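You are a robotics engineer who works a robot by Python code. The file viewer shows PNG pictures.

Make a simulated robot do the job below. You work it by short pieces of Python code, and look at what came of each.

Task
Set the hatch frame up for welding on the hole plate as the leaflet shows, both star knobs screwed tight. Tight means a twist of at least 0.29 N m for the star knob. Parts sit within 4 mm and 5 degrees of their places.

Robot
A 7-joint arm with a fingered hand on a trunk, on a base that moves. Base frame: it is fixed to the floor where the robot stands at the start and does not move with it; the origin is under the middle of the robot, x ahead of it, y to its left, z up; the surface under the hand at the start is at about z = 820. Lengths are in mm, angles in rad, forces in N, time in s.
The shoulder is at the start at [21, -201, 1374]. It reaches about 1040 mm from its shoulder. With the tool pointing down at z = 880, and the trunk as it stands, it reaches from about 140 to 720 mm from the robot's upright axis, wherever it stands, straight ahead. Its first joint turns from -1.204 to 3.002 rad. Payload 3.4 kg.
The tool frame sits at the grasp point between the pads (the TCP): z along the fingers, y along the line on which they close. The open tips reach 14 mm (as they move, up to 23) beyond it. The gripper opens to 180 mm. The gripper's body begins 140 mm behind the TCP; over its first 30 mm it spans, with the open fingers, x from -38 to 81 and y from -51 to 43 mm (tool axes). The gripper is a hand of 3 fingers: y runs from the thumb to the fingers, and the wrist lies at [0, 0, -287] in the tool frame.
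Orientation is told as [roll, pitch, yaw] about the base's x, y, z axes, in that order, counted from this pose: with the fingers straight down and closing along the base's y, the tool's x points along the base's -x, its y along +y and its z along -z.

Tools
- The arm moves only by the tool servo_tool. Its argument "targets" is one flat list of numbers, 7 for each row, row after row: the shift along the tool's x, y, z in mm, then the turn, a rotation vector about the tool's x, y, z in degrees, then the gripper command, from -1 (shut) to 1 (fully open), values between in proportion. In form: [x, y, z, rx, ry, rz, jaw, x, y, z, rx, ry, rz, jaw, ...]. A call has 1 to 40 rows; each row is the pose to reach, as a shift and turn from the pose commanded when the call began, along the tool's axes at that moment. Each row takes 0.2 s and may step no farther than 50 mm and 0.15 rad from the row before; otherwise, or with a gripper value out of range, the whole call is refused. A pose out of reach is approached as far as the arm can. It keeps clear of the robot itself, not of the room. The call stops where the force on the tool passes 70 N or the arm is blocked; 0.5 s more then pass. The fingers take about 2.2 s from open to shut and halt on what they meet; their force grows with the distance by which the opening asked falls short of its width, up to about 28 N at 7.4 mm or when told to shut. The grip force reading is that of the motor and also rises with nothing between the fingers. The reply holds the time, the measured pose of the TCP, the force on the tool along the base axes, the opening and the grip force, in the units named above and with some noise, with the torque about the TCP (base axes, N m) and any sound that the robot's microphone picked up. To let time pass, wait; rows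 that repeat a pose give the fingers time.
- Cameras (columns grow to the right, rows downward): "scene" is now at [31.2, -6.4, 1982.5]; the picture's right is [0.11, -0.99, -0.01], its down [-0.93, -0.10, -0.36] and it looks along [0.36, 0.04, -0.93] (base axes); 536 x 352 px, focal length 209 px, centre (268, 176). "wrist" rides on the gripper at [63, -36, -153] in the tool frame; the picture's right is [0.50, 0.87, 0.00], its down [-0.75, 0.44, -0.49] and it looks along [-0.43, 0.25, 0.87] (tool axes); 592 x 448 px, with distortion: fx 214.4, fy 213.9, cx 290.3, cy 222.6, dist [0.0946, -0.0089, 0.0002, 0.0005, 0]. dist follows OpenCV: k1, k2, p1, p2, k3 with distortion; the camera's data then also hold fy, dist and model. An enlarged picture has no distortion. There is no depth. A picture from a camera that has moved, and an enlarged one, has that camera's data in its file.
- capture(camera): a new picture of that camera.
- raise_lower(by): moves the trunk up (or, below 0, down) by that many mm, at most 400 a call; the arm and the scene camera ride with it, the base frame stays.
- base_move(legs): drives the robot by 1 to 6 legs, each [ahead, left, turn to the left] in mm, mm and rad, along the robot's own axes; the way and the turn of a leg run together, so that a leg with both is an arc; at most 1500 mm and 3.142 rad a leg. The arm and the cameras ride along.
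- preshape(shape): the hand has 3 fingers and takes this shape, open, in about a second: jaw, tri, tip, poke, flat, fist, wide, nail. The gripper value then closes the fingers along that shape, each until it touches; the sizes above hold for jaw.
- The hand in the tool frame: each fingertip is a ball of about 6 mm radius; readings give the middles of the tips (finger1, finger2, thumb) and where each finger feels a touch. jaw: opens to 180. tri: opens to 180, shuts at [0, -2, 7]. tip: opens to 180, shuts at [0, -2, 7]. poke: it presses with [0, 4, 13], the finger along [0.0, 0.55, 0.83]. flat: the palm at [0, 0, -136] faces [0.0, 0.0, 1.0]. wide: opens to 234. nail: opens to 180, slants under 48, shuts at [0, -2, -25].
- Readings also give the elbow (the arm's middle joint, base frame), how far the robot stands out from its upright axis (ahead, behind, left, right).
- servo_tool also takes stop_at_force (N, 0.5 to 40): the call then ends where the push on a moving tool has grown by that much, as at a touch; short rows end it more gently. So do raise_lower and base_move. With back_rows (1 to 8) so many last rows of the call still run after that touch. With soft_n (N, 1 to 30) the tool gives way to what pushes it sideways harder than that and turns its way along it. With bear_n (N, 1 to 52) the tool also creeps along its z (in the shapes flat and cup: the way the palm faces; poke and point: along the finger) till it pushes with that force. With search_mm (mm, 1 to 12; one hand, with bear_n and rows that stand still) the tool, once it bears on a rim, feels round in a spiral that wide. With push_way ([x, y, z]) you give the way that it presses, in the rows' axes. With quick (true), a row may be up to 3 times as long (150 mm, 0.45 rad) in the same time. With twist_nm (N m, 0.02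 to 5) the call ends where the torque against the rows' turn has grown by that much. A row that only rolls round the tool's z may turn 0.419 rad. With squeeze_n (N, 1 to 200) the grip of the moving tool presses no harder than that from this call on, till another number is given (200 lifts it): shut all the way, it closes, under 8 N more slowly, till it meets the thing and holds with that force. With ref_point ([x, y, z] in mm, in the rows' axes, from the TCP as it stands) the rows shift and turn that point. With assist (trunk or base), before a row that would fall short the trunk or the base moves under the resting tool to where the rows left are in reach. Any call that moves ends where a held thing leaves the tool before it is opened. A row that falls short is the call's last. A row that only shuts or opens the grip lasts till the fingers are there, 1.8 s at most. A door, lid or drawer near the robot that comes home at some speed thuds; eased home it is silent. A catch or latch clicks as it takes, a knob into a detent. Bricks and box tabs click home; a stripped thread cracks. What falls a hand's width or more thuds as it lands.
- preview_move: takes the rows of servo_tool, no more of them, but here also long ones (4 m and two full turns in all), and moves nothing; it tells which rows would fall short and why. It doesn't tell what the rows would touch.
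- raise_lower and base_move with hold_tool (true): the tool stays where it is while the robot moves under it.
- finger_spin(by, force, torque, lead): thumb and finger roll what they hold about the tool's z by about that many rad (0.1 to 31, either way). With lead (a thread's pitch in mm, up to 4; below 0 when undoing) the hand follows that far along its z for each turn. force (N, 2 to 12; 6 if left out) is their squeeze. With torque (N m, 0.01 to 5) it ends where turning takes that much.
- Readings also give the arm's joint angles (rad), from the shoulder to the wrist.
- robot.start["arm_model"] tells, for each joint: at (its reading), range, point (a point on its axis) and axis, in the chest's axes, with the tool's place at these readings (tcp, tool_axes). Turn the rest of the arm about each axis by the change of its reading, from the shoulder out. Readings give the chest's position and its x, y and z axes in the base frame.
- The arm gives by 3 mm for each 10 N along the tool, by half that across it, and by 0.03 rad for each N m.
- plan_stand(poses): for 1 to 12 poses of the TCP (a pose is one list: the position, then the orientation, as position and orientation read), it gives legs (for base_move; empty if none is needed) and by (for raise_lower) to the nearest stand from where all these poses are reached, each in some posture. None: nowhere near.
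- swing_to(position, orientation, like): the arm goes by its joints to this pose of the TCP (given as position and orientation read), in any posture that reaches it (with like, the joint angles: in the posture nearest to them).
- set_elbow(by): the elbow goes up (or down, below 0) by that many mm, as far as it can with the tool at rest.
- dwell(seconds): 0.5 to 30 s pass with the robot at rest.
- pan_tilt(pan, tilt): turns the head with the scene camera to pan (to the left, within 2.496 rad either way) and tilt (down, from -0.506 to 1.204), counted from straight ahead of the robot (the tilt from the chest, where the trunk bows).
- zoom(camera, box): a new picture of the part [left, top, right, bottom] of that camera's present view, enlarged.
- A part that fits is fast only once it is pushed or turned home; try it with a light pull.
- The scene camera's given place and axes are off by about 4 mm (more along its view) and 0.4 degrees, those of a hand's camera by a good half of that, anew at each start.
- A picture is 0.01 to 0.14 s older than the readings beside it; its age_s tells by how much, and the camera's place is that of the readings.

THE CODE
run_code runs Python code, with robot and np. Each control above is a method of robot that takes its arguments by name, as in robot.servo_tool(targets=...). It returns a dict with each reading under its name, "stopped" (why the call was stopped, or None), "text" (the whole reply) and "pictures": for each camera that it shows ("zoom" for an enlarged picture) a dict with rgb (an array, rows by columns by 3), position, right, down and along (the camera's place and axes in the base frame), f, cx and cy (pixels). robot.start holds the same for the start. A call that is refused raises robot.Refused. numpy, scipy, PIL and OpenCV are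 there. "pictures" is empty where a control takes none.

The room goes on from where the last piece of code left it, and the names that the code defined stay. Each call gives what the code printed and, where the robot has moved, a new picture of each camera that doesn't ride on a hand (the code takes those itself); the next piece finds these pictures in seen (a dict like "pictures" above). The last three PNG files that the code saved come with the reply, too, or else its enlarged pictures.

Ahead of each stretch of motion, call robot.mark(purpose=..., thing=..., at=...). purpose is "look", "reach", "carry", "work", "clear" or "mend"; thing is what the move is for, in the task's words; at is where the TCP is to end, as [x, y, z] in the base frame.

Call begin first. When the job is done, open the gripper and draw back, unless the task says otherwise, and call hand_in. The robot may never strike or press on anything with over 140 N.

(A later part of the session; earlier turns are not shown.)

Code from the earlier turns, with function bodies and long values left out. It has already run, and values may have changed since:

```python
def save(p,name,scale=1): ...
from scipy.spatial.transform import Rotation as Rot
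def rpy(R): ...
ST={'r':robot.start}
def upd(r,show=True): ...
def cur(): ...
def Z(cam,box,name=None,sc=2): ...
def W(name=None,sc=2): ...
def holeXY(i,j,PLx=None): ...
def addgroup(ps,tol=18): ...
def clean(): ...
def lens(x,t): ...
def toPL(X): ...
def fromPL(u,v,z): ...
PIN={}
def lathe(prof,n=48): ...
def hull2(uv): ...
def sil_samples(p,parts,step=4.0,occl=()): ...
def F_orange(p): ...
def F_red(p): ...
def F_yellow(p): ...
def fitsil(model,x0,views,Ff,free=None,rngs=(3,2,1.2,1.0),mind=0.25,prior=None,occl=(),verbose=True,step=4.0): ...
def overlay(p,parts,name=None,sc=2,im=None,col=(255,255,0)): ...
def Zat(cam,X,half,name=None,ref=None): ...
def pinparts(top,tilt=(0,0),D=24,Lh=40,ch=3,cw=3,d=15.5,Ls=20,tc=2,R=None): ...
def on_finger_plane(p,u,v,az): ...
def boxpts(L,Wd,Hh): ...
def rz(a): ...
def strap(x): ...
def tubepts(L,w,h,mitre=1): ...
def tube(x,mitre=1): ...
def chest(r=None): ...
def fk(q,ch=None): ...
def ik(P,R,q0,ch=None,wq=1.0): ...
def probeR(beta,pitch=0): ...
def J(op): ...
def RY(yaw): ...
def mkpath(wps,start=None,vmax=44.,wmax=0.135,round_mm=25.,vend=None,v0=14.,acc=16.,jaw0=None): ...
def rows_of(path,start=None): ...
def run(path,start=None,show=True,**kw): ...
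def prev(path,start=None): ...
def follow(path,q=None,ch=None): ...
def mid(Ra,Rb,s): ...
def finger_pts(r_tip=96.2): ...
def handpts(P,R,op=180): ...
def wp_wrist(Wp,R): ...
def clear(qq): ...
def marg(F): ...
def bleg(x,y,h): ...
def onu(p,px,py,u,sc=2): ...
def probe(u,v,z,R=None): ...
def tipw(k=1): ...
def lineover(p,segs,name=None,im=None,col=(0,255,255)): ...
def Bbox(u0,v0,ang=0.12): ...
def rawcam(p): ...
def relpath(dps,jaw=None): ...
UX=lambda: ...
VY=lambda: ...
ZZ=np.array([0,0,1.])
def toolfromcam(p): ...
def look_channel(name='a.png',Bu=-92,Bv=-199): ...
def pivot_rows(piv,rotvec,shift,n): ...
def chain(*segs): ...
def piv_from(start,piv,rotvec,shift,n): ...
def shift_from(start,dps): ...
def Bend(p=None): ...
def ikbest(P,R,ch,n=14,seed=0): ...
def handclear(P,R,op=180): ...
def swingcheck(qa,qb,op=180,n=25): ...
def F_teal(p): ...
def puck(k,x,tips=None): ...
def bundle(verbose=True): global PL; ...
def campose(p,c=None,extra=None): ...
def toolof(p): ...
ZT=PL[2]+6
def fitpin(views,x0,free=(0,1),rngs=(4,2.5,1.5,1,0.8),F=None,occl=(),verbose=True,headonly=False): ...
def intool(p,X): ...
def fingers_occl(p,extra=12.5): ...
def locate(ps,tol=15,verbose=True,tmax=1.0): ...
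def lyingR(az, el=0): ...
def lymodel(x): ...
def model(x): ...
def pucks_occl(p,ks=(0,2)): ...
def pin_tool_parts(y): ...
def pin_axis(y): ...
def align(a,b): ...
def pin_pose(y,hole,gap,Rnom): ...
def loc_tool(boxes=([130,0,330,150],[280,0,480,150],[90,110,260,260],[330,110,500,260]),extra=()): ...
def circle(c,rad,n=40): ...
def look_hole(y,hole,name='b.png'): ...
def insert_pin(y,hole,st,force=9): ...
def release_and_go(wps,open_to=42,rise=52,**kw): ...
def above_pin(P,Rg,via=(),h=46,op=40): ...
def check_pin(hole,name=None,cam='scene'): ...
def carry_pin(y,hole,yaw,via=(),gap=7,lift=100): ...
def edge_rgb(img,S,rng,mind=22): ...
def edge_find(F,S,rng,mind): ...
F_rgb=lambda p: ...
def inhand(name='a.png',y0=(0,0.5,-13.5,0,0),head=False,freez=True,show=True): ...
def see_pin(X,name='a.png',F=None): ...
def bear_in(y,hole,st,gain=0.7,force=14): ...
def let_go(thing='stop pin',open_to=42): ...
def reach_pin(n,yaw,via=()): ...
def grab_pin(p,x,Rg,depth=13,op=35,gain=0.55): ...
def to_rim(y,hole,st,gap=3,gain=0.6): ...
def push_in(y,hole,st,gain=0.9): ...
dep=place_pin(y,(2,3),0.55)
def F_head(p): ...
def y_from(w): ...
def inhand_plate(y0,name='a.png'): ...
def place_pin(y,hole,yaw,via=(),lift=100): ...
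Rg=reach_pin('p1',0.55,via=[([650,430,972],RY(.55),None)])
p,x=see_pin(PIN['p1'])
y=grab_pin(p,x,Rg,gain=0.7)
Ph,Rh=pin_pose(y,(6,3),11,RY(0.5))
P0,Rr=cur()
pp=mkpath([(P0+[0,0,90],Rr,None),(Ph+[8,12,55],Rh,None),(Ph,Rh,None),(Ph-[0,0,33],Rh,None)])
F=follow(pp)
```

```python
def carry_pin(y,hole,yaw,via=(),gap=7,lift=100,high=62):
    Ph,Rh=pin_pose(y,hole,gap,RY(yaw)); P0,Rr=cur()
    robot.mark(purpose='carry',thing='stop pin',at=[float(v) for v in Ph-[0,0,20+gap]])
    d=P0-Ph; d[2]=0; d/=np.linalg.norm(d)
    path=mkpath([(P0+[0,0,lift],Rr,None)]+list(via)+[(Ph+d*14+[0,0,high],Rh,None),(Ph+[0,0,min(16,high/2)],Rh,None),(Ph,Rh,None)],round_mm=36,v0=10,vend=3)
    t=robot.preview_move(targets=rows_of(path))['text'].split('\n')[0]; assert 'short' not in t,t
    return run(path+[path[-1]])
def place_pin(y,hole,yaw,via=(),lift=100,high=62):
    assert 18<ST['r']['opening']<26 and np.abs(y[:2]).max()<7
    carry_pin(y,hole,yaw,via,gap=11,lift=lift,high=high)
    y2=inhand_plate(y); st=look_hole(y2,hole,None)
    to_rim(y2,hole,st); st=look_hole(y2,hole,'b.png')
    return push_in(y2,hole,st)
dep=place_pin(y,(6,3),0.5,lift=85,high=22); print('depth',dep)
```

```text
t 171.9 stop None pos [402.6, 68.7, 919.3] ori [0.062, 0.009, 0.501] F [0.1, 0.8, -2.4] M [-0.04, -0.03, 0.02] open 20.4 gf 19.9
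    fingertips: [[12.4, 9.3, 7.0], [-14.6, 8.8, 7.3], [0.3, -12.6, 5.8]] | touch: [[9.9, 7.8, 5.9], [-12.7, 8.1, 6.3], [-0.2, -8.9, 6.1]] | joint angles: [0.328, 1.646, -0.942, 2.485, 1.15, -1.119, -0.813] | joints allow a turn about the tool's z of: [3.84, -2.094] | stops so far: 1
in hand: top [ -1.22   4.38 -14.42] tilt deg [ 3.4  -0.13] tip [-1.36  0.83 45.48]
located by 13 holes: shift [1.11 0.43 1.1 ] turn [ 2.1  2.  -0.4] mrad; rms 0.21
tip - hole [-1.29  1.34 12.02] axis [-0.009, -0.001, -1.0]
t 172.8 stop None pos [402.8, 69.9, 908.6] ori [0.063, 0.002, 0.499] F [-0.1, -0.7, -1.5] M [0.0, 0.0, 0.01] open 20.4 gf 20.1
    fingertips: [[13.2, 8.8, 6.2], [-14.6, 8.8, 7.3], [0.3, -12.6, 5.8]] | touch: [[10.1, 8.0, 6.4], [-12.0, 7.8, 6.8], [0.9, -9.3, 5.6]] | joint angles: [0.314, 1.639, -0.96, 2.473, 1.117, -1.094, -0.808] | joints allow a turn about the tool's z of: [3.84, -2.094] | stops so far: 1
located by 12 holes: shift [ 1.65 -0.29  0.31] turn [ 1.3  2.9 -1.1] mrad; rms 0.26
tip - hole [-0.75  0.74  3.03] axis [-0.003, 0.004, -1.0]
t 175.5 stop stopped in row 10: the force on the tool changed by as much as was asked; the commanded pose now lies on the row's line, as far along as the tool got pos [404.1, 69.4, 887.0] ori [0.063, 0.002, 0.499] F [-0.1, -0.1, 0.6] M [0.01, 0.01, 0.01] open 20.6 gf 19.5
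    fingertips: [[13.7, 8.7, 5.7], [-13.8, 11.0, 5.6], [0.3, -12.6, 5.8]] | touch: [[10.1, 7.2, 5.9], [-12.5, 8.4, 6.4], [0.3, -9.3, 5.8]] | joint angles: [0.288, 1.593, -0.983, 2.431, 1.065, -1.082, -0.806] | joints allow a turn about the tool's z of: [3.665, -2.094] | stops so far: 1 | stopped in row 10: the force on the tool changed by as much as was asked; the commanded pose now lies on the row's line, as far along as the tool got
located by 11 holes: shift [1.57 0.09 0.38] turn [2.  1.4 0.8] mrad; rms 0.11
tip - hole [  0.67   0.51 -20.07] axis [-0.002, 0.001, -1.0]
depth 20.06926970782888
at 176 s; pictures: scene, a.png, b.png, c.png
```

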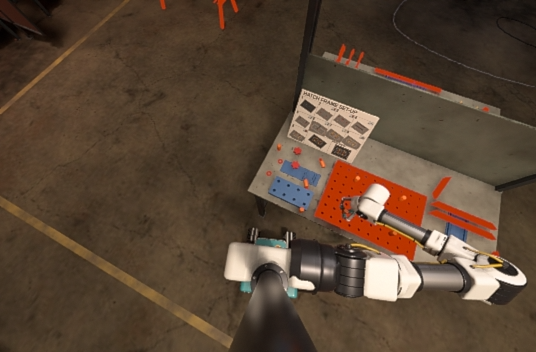

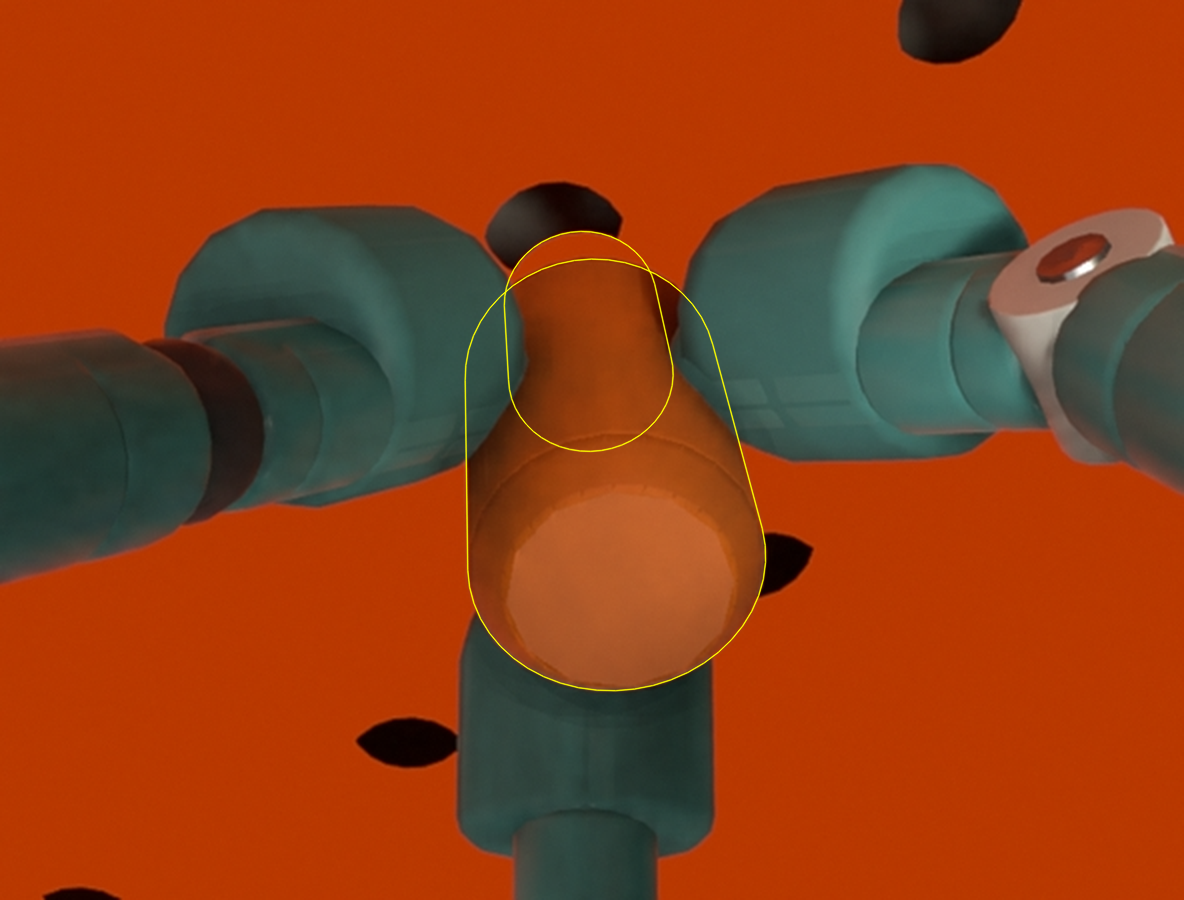

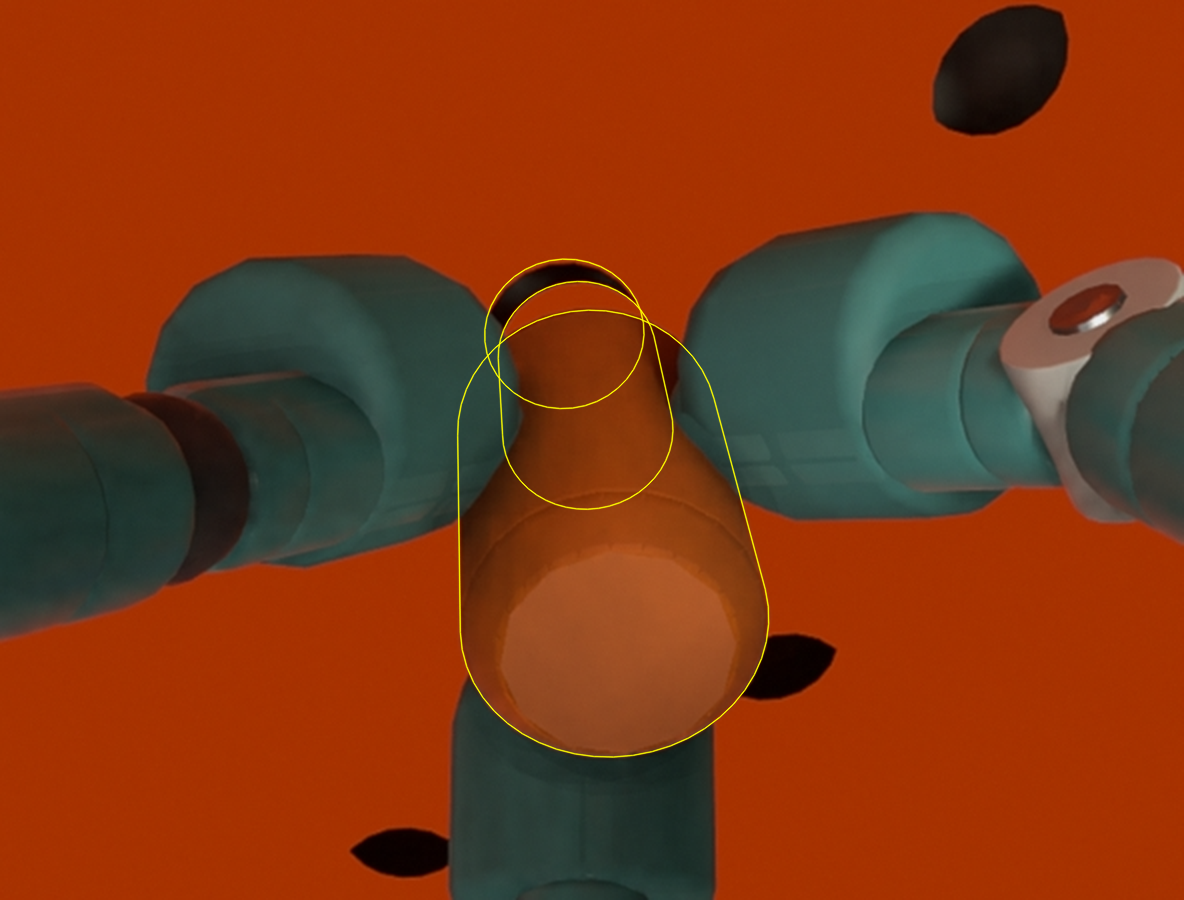

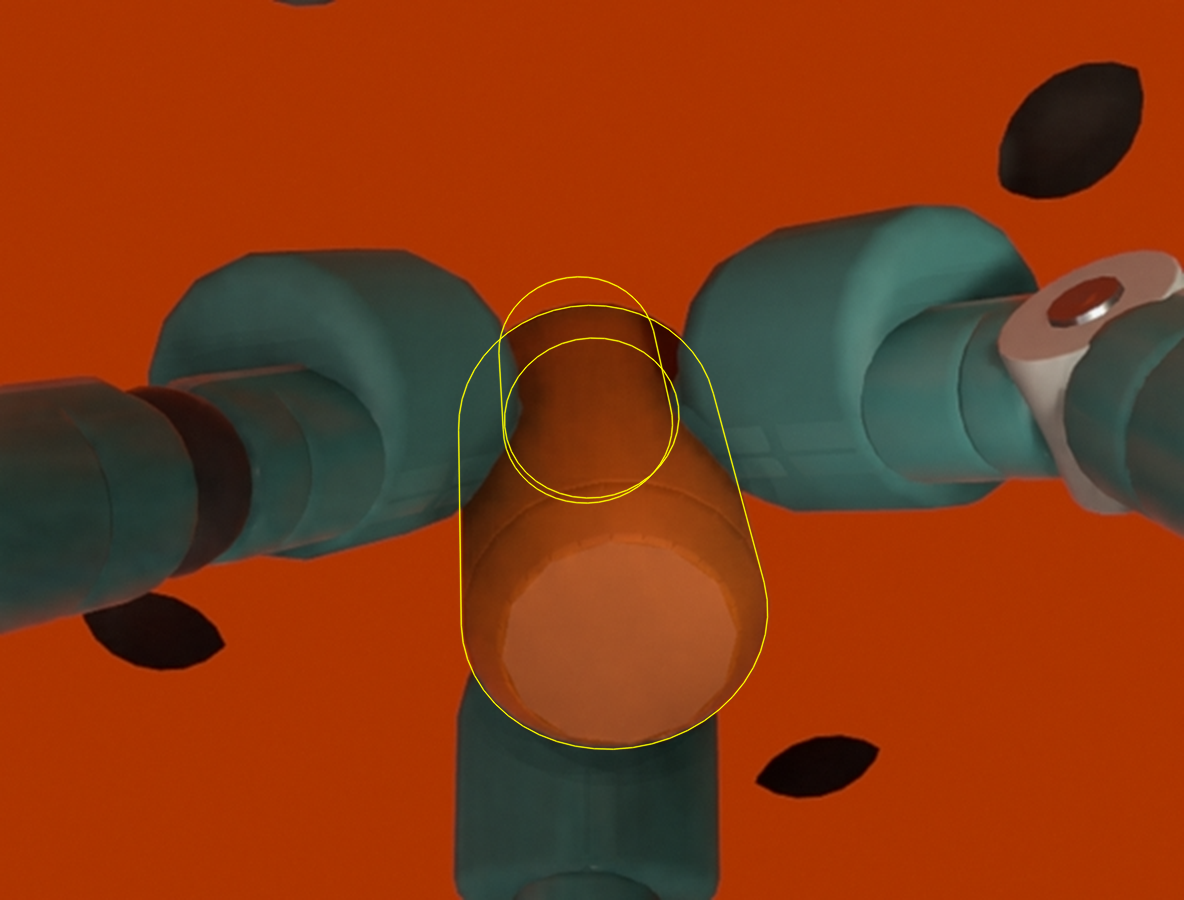

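```python
let_go()
r=upd(robot.raise_lower(by=68)); print(r['chest position'],r['trunk travel left (down, up)'])
P=PIN['p7']; Rg=RY(0.55); P0,Rr=cur()
path=mkpath([([372,175,952],Rg,J(40)),([P[0]+3,P[1]-8,P[2]+62],Rg,J(40)),([P[0],P[1],P[2]+42],Rg,J(40))],round_mm=30,v0=10,vend=4,vmax=36)
t=prev(path+[(np.array([P[0],P[1],864]),Rg,0)])['text']; F=follow(path); print(marg(F),F[-1])
if 'short' not in t:
    robot.mark(purpose='reach',thing='stop pin',at=[float(P[0]),float(P[1]),866])
    run(path); p,x=see_pin(P); W('b.png'); Z('scene',[258,140,338,216],'c.png')
```

```text
t 178.0 stop None pos [403.5, 67.9, 952.4] ori [0.063, 0.0, 0.499] F [-0.6, 1.2, -0.1] M [-0.04, -0.02, 0.0] open 42.3 gf 0.1
    fingertips: [[23.0, 12.6, 7.5], [-22.5, 14.4, 7.1], [0.1, -26.7, 5.7]] | joint angles: [0.143, 1.59, -0.852, 2.426, 1.052, -1.075, -0.803] | stops so far: 1
[16.6, 324.2, 1430.5] [-535.0, 8.0]
10 rows: would fall short: row 5 (row 5: joint 4, 6 at its end (1 is at the shoulder); short by 12.0 mm and 0.0 rad; another posture of the arm reaches the last pose; with assist the robot looks for a place from which the rows are in reach)
fingertips at the last pose, as now bent (base frame): [[297.0, 279.0, 857.0], [335.0, 304.0, 857.0], [337.0, 257.0, 857.0]]
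[0.92 1.02 1.68 0.03 1.84 0.03 1.98] [   0.09    0.7    -0.89    2.46    0.53   -1.89   -0.64    0.    208.2   -56.61 1123.88]
at 178 s; pictures: scene
```

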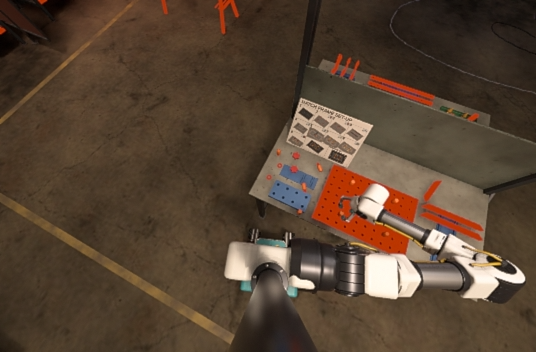

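```python
def lean(R,az,ang): return Rot.from_rotvec(np.array([-np.sin(az),np.cos(az),0])*ang).as_matrix()@R   # wrist leans toward azimuth az
path=mkpath([([390,190,948],lean(Rg,.4,.12),J(40)),([P[0]+12,P[1]-6,P[2]+52],lean(Rg,.5,.07),J(40)),([P[0],P[1],P[2]+36],lean(Rg,.5,.02),J(40))],round_mm=30,v0=10,vend=4,vmax=34)
t=prev(path+[(np.array([P[0],P[1],864]),Rg,0)])['text']; F=follow(path); print(marg(F),F[-1])
if 'short' not in t and marg(F).min()>0.035:
    robot.mark(purpose='reach',thing='stop pin',at=[float(P[0]),float(P[1]),866])
    run(path); p,x=see_pin(P); W('b.png'); Z('scene',[258,140,338,216],'c.png')
```

```text
11 rows: every row is in reach
fingertips at the last pose, as now bent (base frame): [[297.0, 279.0, 857.0], [335.0, 304.0, 857.0], [337.0, 257.0, 857.0]]
[1.32 1.04 1.21 0.05 1.8  0.33 2.2 ] [   0.52    0.91   -1.35    2.46    0.71   -1.64   -0.36    0.    308.57  -83.13 1208.42]
t 180.5 stop None pos [319.1, 280.8, 916.2] ori [-0.002, 0.018, 0.548] F [-0.5, 0.2, -0.3] M [0.0, 0.01, -0.03] open 40.4 gf 0.0
    fingertips: [[23.0, 12.6, 7.5], [-23.6, 13.8, 8.2], [0.4, -26.3, 6.8]] | joint angles: [0.297, 0.813, -1.119, 2.464, 0.632, -1.787, -0.466] | joints allow a turn about the tool's z of: [3.84, -2.793] | stops so far: 1
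fit [323.487, 281.914, 878.989, 0.0, 0.0] n [143] med 0.04
tool [319.54 281.35 916.99] [-0.002, 0.019, 0.547] pin top - TCP [  3.95   0.57 -38.  ]
at 181 s; pictures: scene, a.png, b.png, c.png
```

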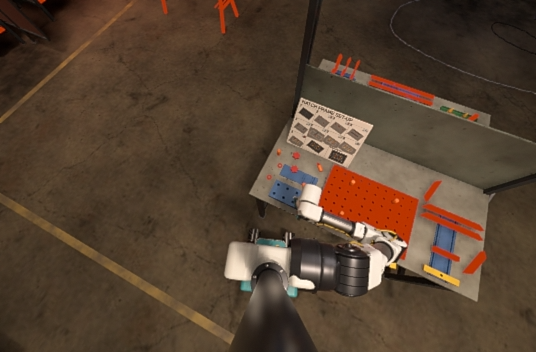

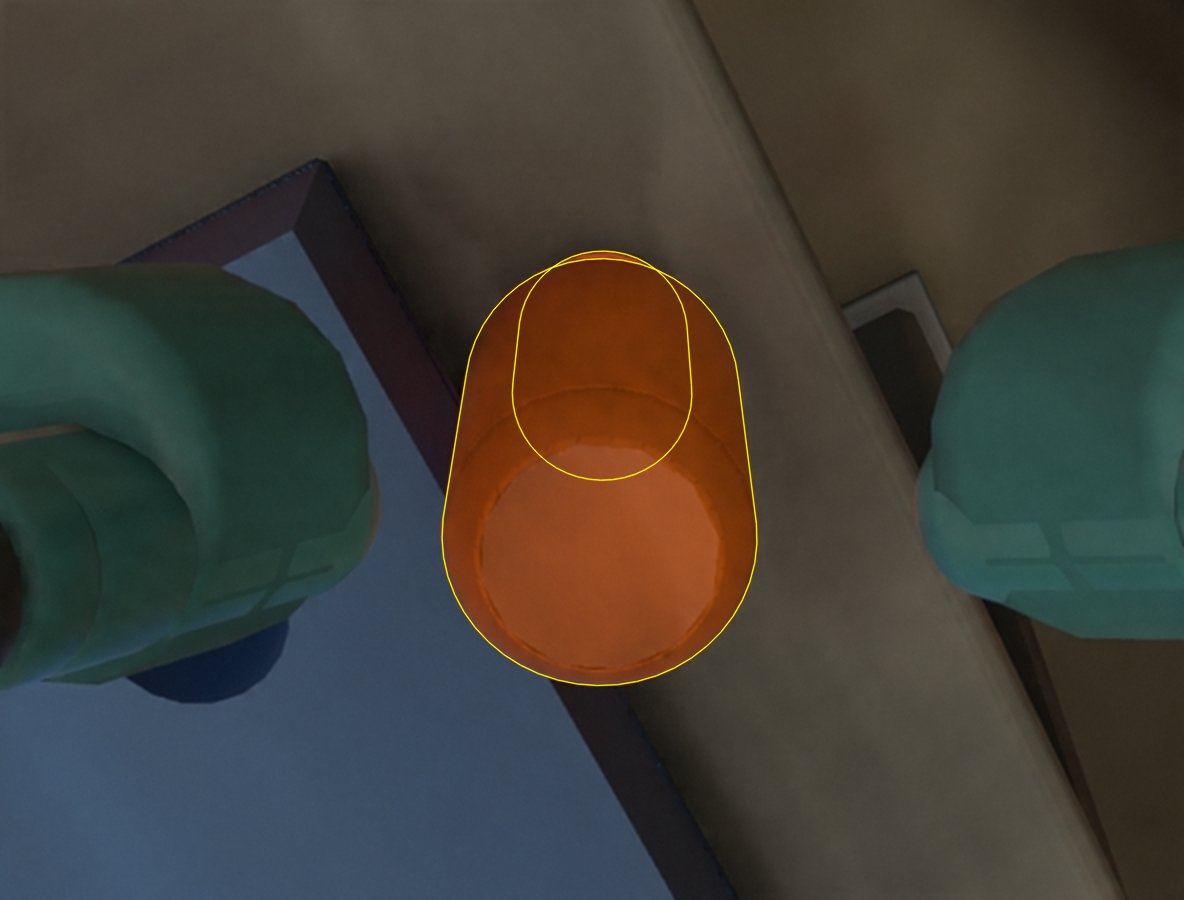

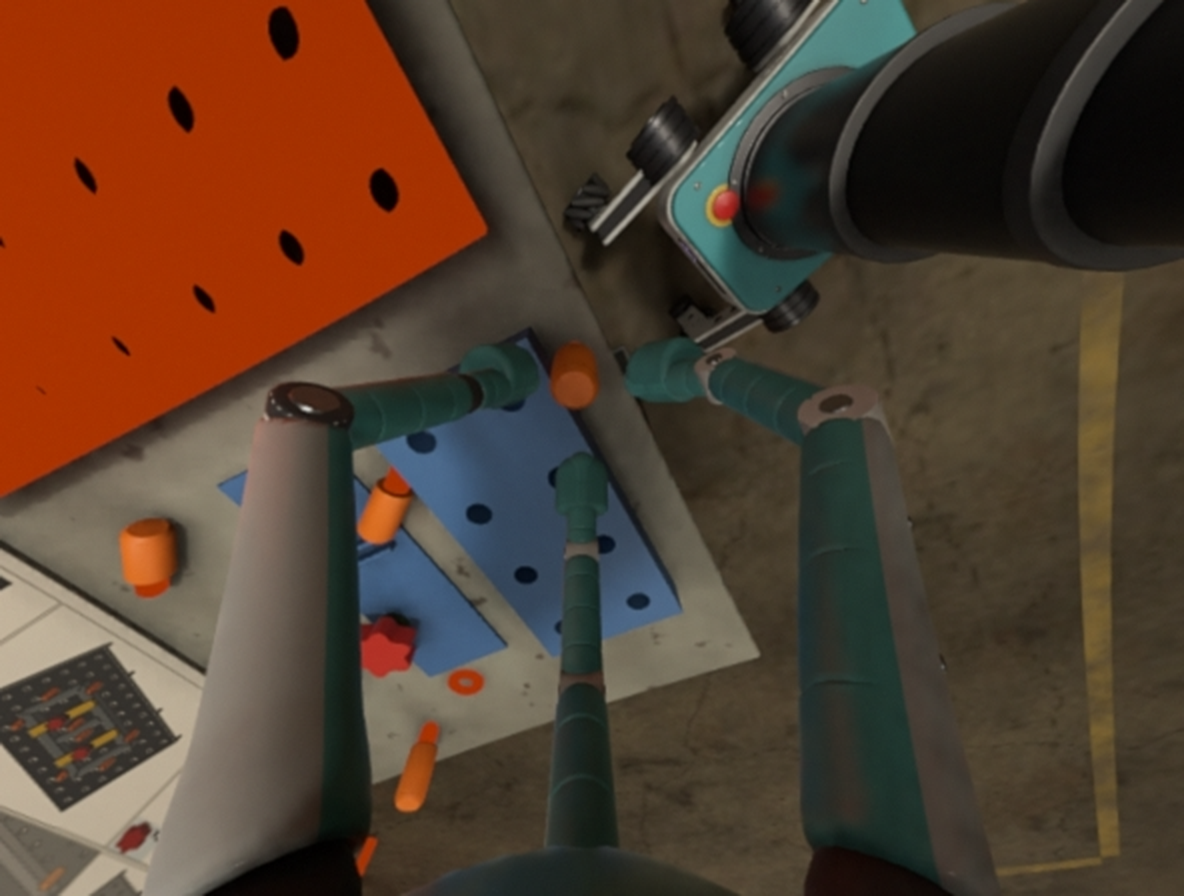

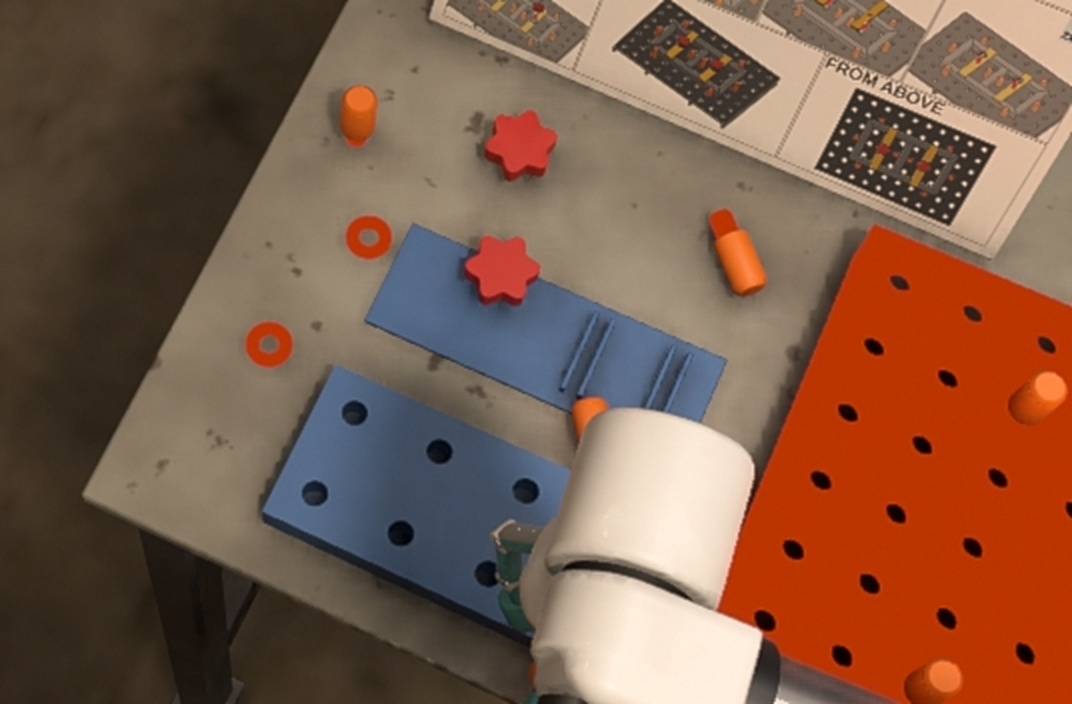

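```python
import inspect
names=[k for k,v in globals().items() if callable(v) and getattr(v,'__module__',None) in (None,'__main__',globals().get('__name__')) and hasattr(v,'__code__')]
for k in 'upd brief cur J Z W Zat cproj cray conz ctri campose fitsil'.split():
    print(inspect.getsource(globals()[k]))
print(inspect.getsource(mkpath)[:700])
S=robot.capture(camera='scene')['pictures']['scene']; save(S,'s.png',2)
w=W('w.png')
p,x=see_pin(x[:3]); print(ST['r']['text'])
```

```text
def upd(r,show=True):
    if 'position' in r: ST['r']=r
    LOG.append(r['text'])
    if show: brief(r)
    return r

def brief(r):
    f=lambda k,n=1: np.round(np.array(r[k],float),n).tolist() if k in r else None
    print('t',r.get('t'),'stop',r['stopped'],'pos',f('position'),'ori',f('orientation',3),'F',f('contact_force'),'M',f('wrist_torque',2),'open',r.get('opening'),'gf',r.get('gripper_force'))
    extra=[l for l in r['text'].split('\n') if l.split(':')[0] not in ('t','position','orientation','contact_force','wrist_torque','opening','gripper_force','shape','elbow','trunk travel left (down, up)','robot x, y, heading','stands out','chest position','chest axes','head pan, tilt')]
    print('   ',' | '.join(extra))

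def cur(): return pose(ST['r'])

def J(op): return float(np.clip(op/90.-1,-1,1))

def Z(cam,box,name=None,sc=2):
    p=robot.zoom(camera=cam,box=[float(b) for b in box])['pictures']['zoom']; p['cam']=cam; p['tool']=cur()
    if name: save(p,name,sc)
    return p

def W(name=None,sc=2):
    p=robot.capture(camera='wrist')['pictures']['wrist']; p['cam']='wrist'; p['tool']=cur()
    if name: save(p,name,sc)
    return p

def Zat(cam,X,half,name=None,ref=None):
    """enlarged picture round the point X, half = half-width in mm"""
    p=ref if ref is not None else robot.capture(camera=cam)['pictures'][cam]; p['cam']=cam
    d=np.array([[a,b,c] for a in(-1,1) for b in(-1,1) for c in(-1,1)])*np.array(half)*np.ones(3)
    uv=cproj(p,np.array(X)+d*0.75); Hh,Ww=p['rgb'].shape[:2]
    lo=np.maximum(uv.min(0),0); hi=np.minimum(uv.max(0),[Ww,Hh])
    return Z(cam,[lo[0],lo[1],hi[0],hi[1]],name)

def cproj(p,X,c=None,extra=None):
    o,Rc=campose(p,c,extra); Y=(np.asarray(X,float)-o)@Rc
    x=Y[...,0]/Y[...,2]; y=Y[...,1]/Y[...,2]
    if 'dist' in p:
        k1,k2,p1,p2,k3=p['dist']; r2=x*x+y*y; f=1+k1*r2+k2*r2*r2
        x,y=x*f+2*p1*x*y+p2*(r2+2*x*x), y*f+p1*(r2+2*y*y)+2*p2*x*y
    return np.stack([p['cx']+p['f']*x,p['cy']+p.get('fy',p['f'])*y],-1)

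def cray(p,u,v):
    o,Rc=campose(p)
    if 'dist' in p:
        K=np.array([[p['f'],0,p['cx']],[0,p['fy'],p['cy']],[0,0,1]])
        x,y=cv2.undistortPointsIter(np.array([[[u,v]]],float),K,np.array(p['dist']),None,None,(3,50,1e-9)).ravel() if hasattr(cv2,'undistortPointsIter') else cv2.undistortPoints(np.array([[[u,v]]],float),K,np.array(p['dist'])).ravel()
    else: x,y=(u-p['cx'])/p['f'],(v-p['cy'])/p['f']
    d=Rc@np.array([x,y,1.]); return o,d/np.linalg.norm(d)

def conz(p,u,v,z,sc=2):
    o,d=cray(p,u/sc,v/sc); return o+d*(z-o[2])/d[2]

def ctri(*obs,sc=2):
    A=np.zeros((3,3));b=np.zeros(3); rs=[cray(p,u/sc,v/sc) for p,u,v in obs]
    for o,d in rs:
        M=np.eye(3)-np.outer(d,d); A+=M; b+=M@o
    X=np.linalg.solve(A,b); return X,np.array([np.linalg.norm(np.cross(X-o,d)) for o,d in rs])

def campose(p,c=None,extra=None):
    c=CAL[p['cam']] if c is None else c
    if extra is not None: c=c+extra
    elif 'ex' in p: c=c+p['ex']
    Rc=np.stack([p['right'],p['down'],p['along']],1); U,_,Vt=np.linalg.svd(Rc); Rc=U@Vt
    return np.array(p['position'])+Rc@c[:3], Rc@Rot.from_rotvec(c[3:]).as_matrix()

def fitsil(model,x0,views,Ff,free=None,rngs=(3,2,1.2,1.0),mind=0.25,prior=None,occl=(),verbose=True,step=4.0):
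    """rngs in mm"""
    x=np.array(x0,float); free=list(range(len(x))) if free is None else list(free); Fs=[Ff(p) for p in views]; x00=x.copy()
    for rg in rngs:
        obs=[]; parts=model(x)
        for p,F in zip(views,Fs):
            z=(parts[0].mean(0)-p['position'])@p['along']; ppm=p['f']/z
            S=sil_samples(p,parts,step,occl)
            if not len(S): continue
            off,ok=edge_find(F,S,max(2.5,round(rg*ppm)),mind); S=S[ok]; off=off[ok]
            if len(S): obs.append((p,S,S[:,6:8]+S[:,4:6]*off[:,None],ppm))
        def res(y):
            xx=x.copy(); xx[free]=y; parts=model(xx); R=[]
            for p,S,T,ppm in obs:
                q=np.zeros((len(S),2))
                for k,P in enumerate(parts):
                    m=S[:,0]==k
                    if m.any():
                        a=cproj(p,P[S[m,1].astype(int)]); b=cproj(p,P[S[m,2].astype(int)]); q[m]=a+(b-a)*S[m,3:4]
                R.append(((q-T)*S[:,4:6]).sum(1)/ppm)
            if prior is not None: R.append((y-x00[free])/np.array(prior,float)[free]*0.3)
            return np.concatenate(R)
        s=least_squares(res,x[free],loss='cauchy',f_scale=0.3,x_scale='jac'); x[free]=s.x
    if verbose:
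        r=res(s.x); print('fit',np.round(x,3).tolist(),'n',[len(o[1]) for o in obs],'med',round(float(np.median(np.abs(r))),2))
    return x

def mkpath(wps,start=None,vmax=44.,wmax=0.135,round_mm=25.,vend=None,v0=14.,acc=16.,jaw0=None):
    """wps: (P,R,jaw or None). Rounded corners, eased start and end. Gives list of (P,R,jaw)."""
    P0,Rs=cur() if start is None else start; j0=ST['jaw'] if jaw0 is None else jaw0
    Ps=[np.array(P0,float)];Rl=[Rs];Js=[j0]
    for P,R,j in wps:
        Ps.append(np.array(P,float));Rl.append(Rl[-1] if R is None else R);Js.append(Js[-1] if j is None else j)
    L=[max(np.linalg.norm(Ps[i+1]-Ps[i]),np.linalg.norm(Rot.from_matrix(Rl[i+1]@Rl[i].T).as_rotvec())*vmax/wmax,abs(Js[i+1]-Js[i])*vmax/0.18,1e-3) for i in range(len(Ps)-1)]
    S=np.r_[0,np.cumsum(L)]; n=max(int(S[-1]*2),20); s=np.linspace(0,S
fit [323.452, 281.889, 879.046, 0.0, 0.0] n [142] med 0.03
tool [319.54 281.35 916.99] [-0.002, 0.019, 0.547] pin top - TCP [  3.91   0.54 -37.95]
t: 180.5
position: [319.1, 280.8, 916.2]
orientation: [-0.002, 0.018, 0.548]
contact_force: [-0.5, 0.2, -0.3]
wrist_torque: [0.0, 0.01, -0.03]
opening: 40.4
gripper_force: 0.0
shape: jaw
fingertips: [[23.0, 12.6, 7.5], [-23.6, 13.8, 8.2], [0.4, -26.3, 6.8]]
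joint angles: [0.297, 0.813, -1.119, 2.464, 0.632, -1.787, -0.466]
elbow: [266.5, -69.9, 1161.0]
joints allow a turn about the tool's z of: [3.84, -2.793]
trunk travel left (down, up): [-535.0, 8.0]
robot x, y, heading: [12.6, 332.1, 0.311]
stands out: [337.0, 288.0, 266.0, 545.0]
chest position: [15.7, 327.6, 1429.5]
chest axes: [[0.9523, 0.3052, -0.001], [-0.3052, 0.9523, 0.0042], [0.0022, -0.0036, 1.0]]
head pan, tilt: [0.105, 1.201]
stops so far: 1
at 181 s; pictures: s.png, w.png, a.png
```

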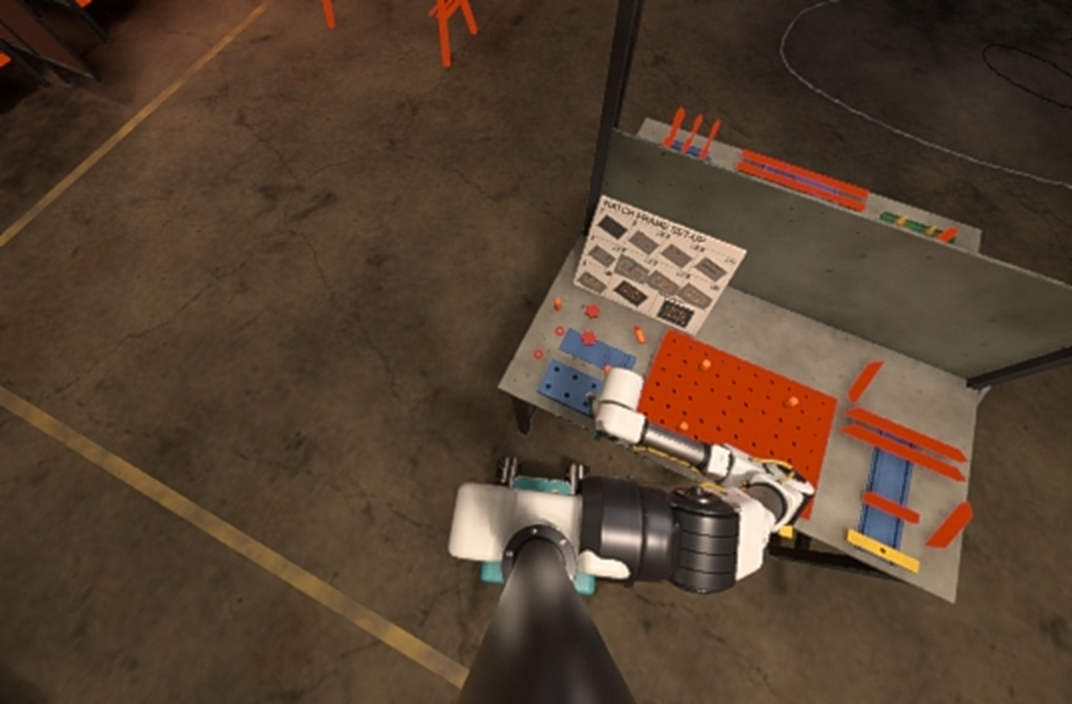

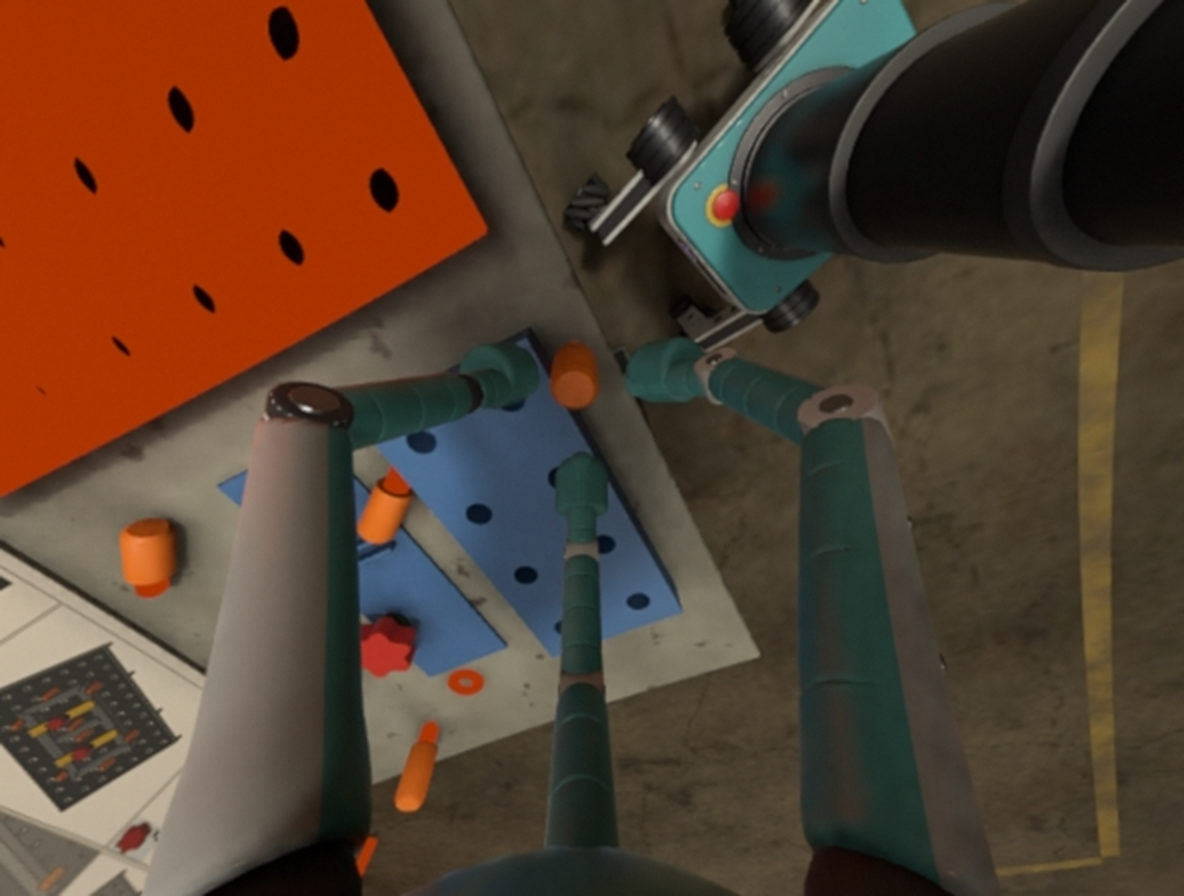

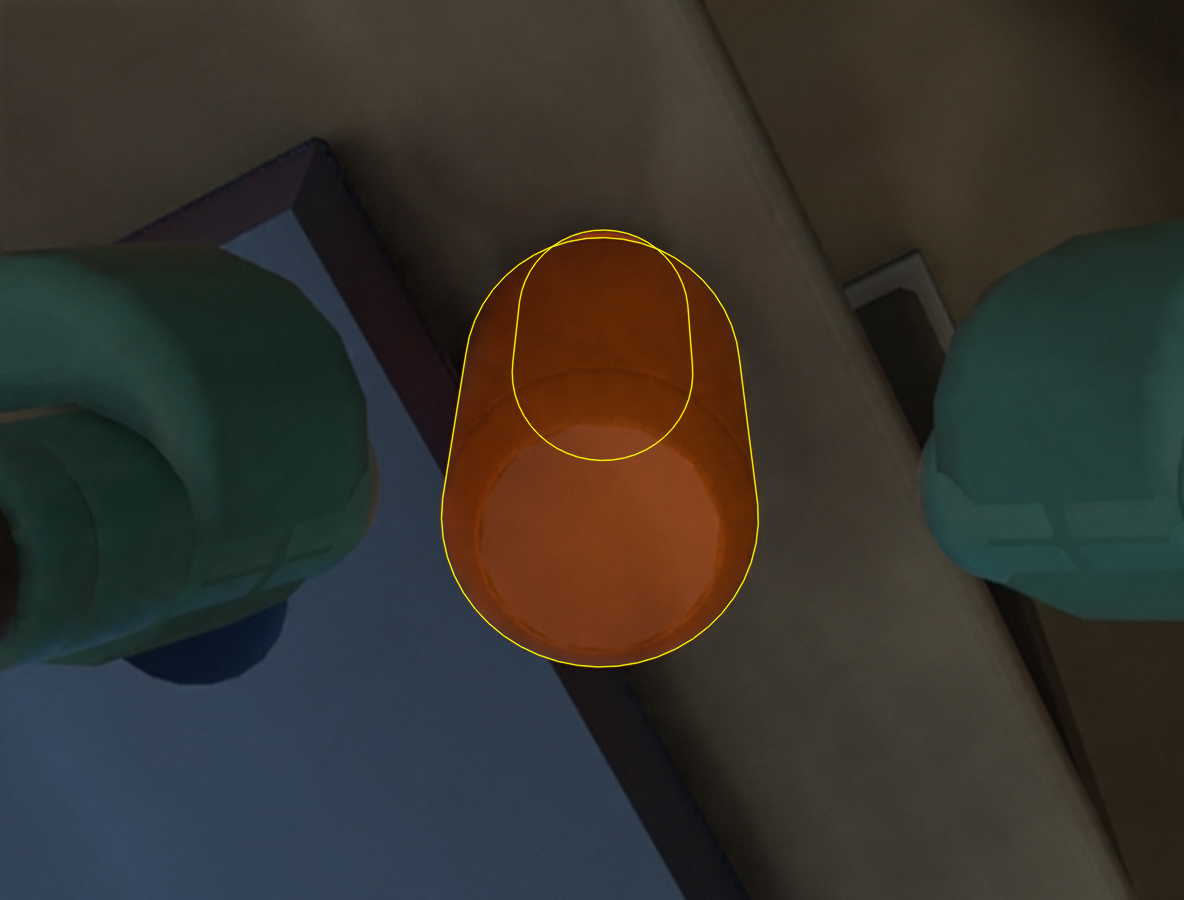

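```python
y=grab_pin(p,x,Rg,gain=0.7)
```

```text
t 183.1 stop None pos [324.2, 280.4, 863.7] ori [0.004, 0.002, 0.547] F [1.4, 0.9, -0.3] M [-0.02, 0.01, -0.02] open 20.9 gf 13.5
    mean force: [-0.1, 0.02, 0.05] | fingertips: [[14.7, 7.2, 6.9], [-12.1, 8.3, 7.2], [-0.2, -15.1, 5.5]] | touch: [[10.9, 7.2, 7.5], [-10.1, 7.5, 6.6], [-0.2, -10.7, 5.4]] | joint angles: [0.246, 0.817, -1.161, 2.344, 0.532, -1.642, -0.518] | joints allow a turn about the tool's z of: [3.84, -3.142] | stops so far: 1
in hand: top [  0.39   2.58 -14.44] tilt deg [ 2.52 -0.37] tip [ 0.   -0.05 45.5 ]
at 183 s; pictures: scene, b.png
```

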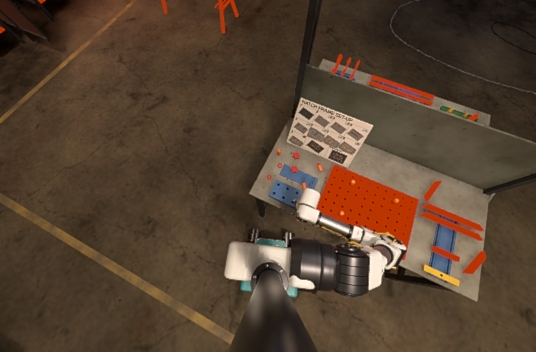

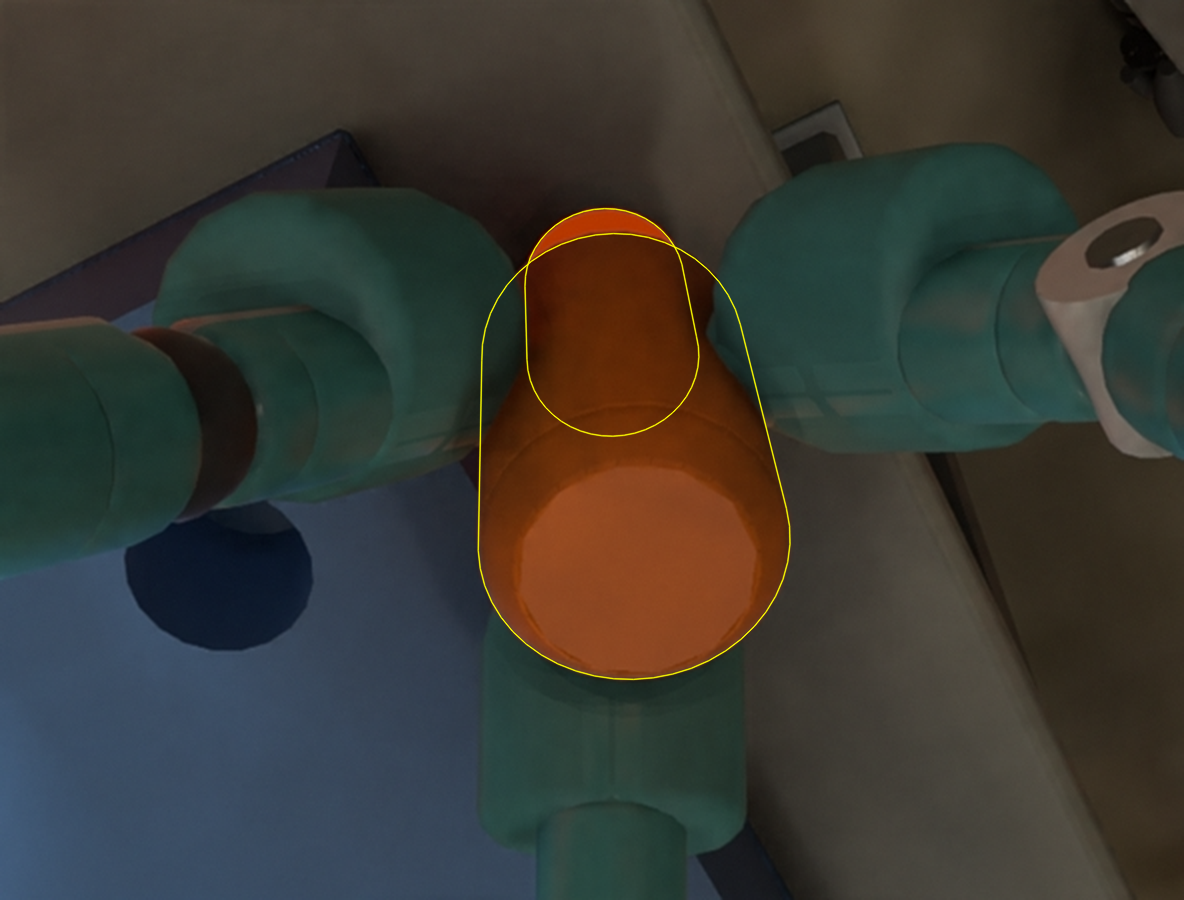

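```python
hole=(4,5); Ph,Rh=pin_pose(y,hole,11,RY(0.5)); P0,Rr=cur(); print(Ph,rpy(Rh))
d=P0-Ph; d[2]=0; d/=np.linalg.norm(d)
via=[(np.array([400,215,958]),lean(Rr,0.0,0.06),None),(np.array([455,70,980]),Rh,None)]
path=mkpath([(P0+[0,0,48],Rr,None)]+via+[(Ph+d*14+[0,0,62],Rh,None),(Ph+[0,0,16],Rh,None),(Ph,Rh,None)],round_mm=36,v0=10,vend=3)
F=follow(path); print(marg(F).round(2),F[:,7].max(),F[:,3].round(2))
for P,R,j in path: print((P+R@[0,0,45.5]).round(0))
prev(path)
```

```text
[501.07 -32.76 918.45] [0.04 0.01 0.5 ]
[1.43 0.96 1.4  0.06 1.51 0.33 1.76] 0.002769595586430866 [2.38 2.44 2.45 2.43 2.41 2.4  2.37 2.33 2.26 2.17 2.1  2.04 2.01 2.  ]
[324. 280. 835.]
[329. 276. 863.]
[354. 254. 885.]
[382. 228. 903.]
[404. 196. 915.]
[420. 157. 921.]
[436. 118. 927.]
[451.  78. 933.]
[468.  39. 935.]
[484.   1. 934.]
[494. -21. 919.]
[498. -28. 897.]
[499. -30. 880.]
[500. -31. 873.]
14 rows: every row is in reach
fingertips at the last pose, as now bent (base frame): [[487.0, -31.0, 915.0], [511.0, -18.0, 915.0], [510.0, -44.0, 915.0]]
at 183 s; pictures: scene
```

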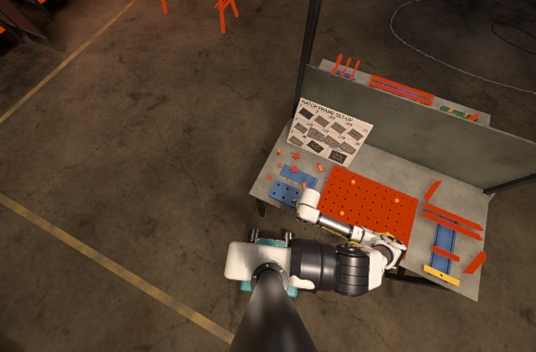

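```python
robot.mark(purpose='carry',thing='stop pin',at=[float(v) for v in Ph-[0,0,31]])
run(path+[path[-1]])
y2=inhand_plate(y); st=look_hole(y2,hole,None)
to_rim(y2,hole,st); st=look_hole(y2,hole,'b.png')
dep=push_in(y2,hole,st); print('depth',dep)
```

```text
t 186.4 stop None pos [503.3, -31.8, 923.1] ori [0.044, 0.006, 0.504] F [0.5, -0.4, -1.7] M [0.0, -0.01, -0.01] open 21.3 gf 19.8
    fingertips: [[14.1, 9.3, 6.6], [-12.1, 8.3, 7.2], [-0.2, -15.1, 5.5]] | touch: [[10.8, 6.9, 7.7], [-9.9, 5.6, 7.3], [0.1, -10.6, 5.5]] | joint angles: [0.192, 1.531, -0.785, 2.04, 1.276, -1.061, -1.21] | joints allow a turn about the tool's z of: [4.189, -1.745] | stops so far: 1
in hand: top [  0.08   2.39 -14.45] tilt deg [2.41 0.17] tip [ 0.26 -0.13 45.5 ]
code12:51: RuntimeWarning: invalid value encountered in scalar divide
  out.append([(wt*xx).sum()/wt.sum()+.5,(wt*yy).sum()/wt.sum()+.5,wt.sum()])
located by 20 holes: shift [-0.25  0.3   0.58] turn [ 1.5  0.  -0.7] mrad; rms 0.1
tip - hole [ 2.08  1.33 15.59] axis [-0.007, -0.005, -1.0]
t 187.6 stop None pos [501.5, -31.7, 907.1] ori [0.041, -0.002, 0.505] F [-0.4, -0.6, -1.9] M [0.0, -0.03, 0.02] open 20.5 gf 19.7
    fingertips: [[14.0, 7.3, 6.5], [-12.1, 8.3, 7.2], [-0.2, -15.1, 5.5]] | touch: [[11.0, 6.9, 7.1], [-9.8, 6.1, 6.8], [0.3, -11.3, 5.2]] | joint angles: [0.176, 1.511, -0.799, 2.021, 1.248, -1.031, -1.208] | joints allow a turn about the tool's z of: [4.189, -1.745] | stops so far: 1
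located by 18 holes: shift [ 0.78 -0.37 -0.14] turn [ 0.7  0.6 -0.5] mrad; rms 0.1
tip - hole [1.44 0.22 0.9 ] axis [-0.001, -0.001, -1.0]
t 190.6 stop stopped in row 10: the force on the tool changed by as much as was asked; the commanded pose now lies on the row's line, as far along as the tool got pos [501.0, -32.2, 886.4] ori [0.041, -0.002, 0.505] F [0.3, 1.6, 1.8] M [0.03, -0.02, 0.01] open 20.4 gf 20.1
    fingertips: [[13.7, 8.0, 6.0], [-12.1, 8.3, 7.2], [-0.2, -15.1, 5.5]] | touch: [[11.5, 6.9, 5.9], [-9.4, 7.0, 7.6], [-0.3, -10.3, 5.9]] | joint angles: [0.162, 1.471, -0.813, 1.981, 1.213, -1.014, -1.213] | joints allow a turn about the tool's z of: [4.189, -1.745] | stops so far: 1 | stopped in row 10: the force on the tool changed by as much as was asked; the commanded pose now lies on the row's line, as far along as the tool got
located by 14 holes: shift [-0.25  1.07  0.15] turn [ 2.9 -0.9  1.5] mrad; rms 0.11
tip - hole [  0.06   0.09 -20.38] axis [-0.001, -0.001, -1.0]
depth 20.379548212496957
at 191 s; pictures: scene, a.png, b.png, c.png
```

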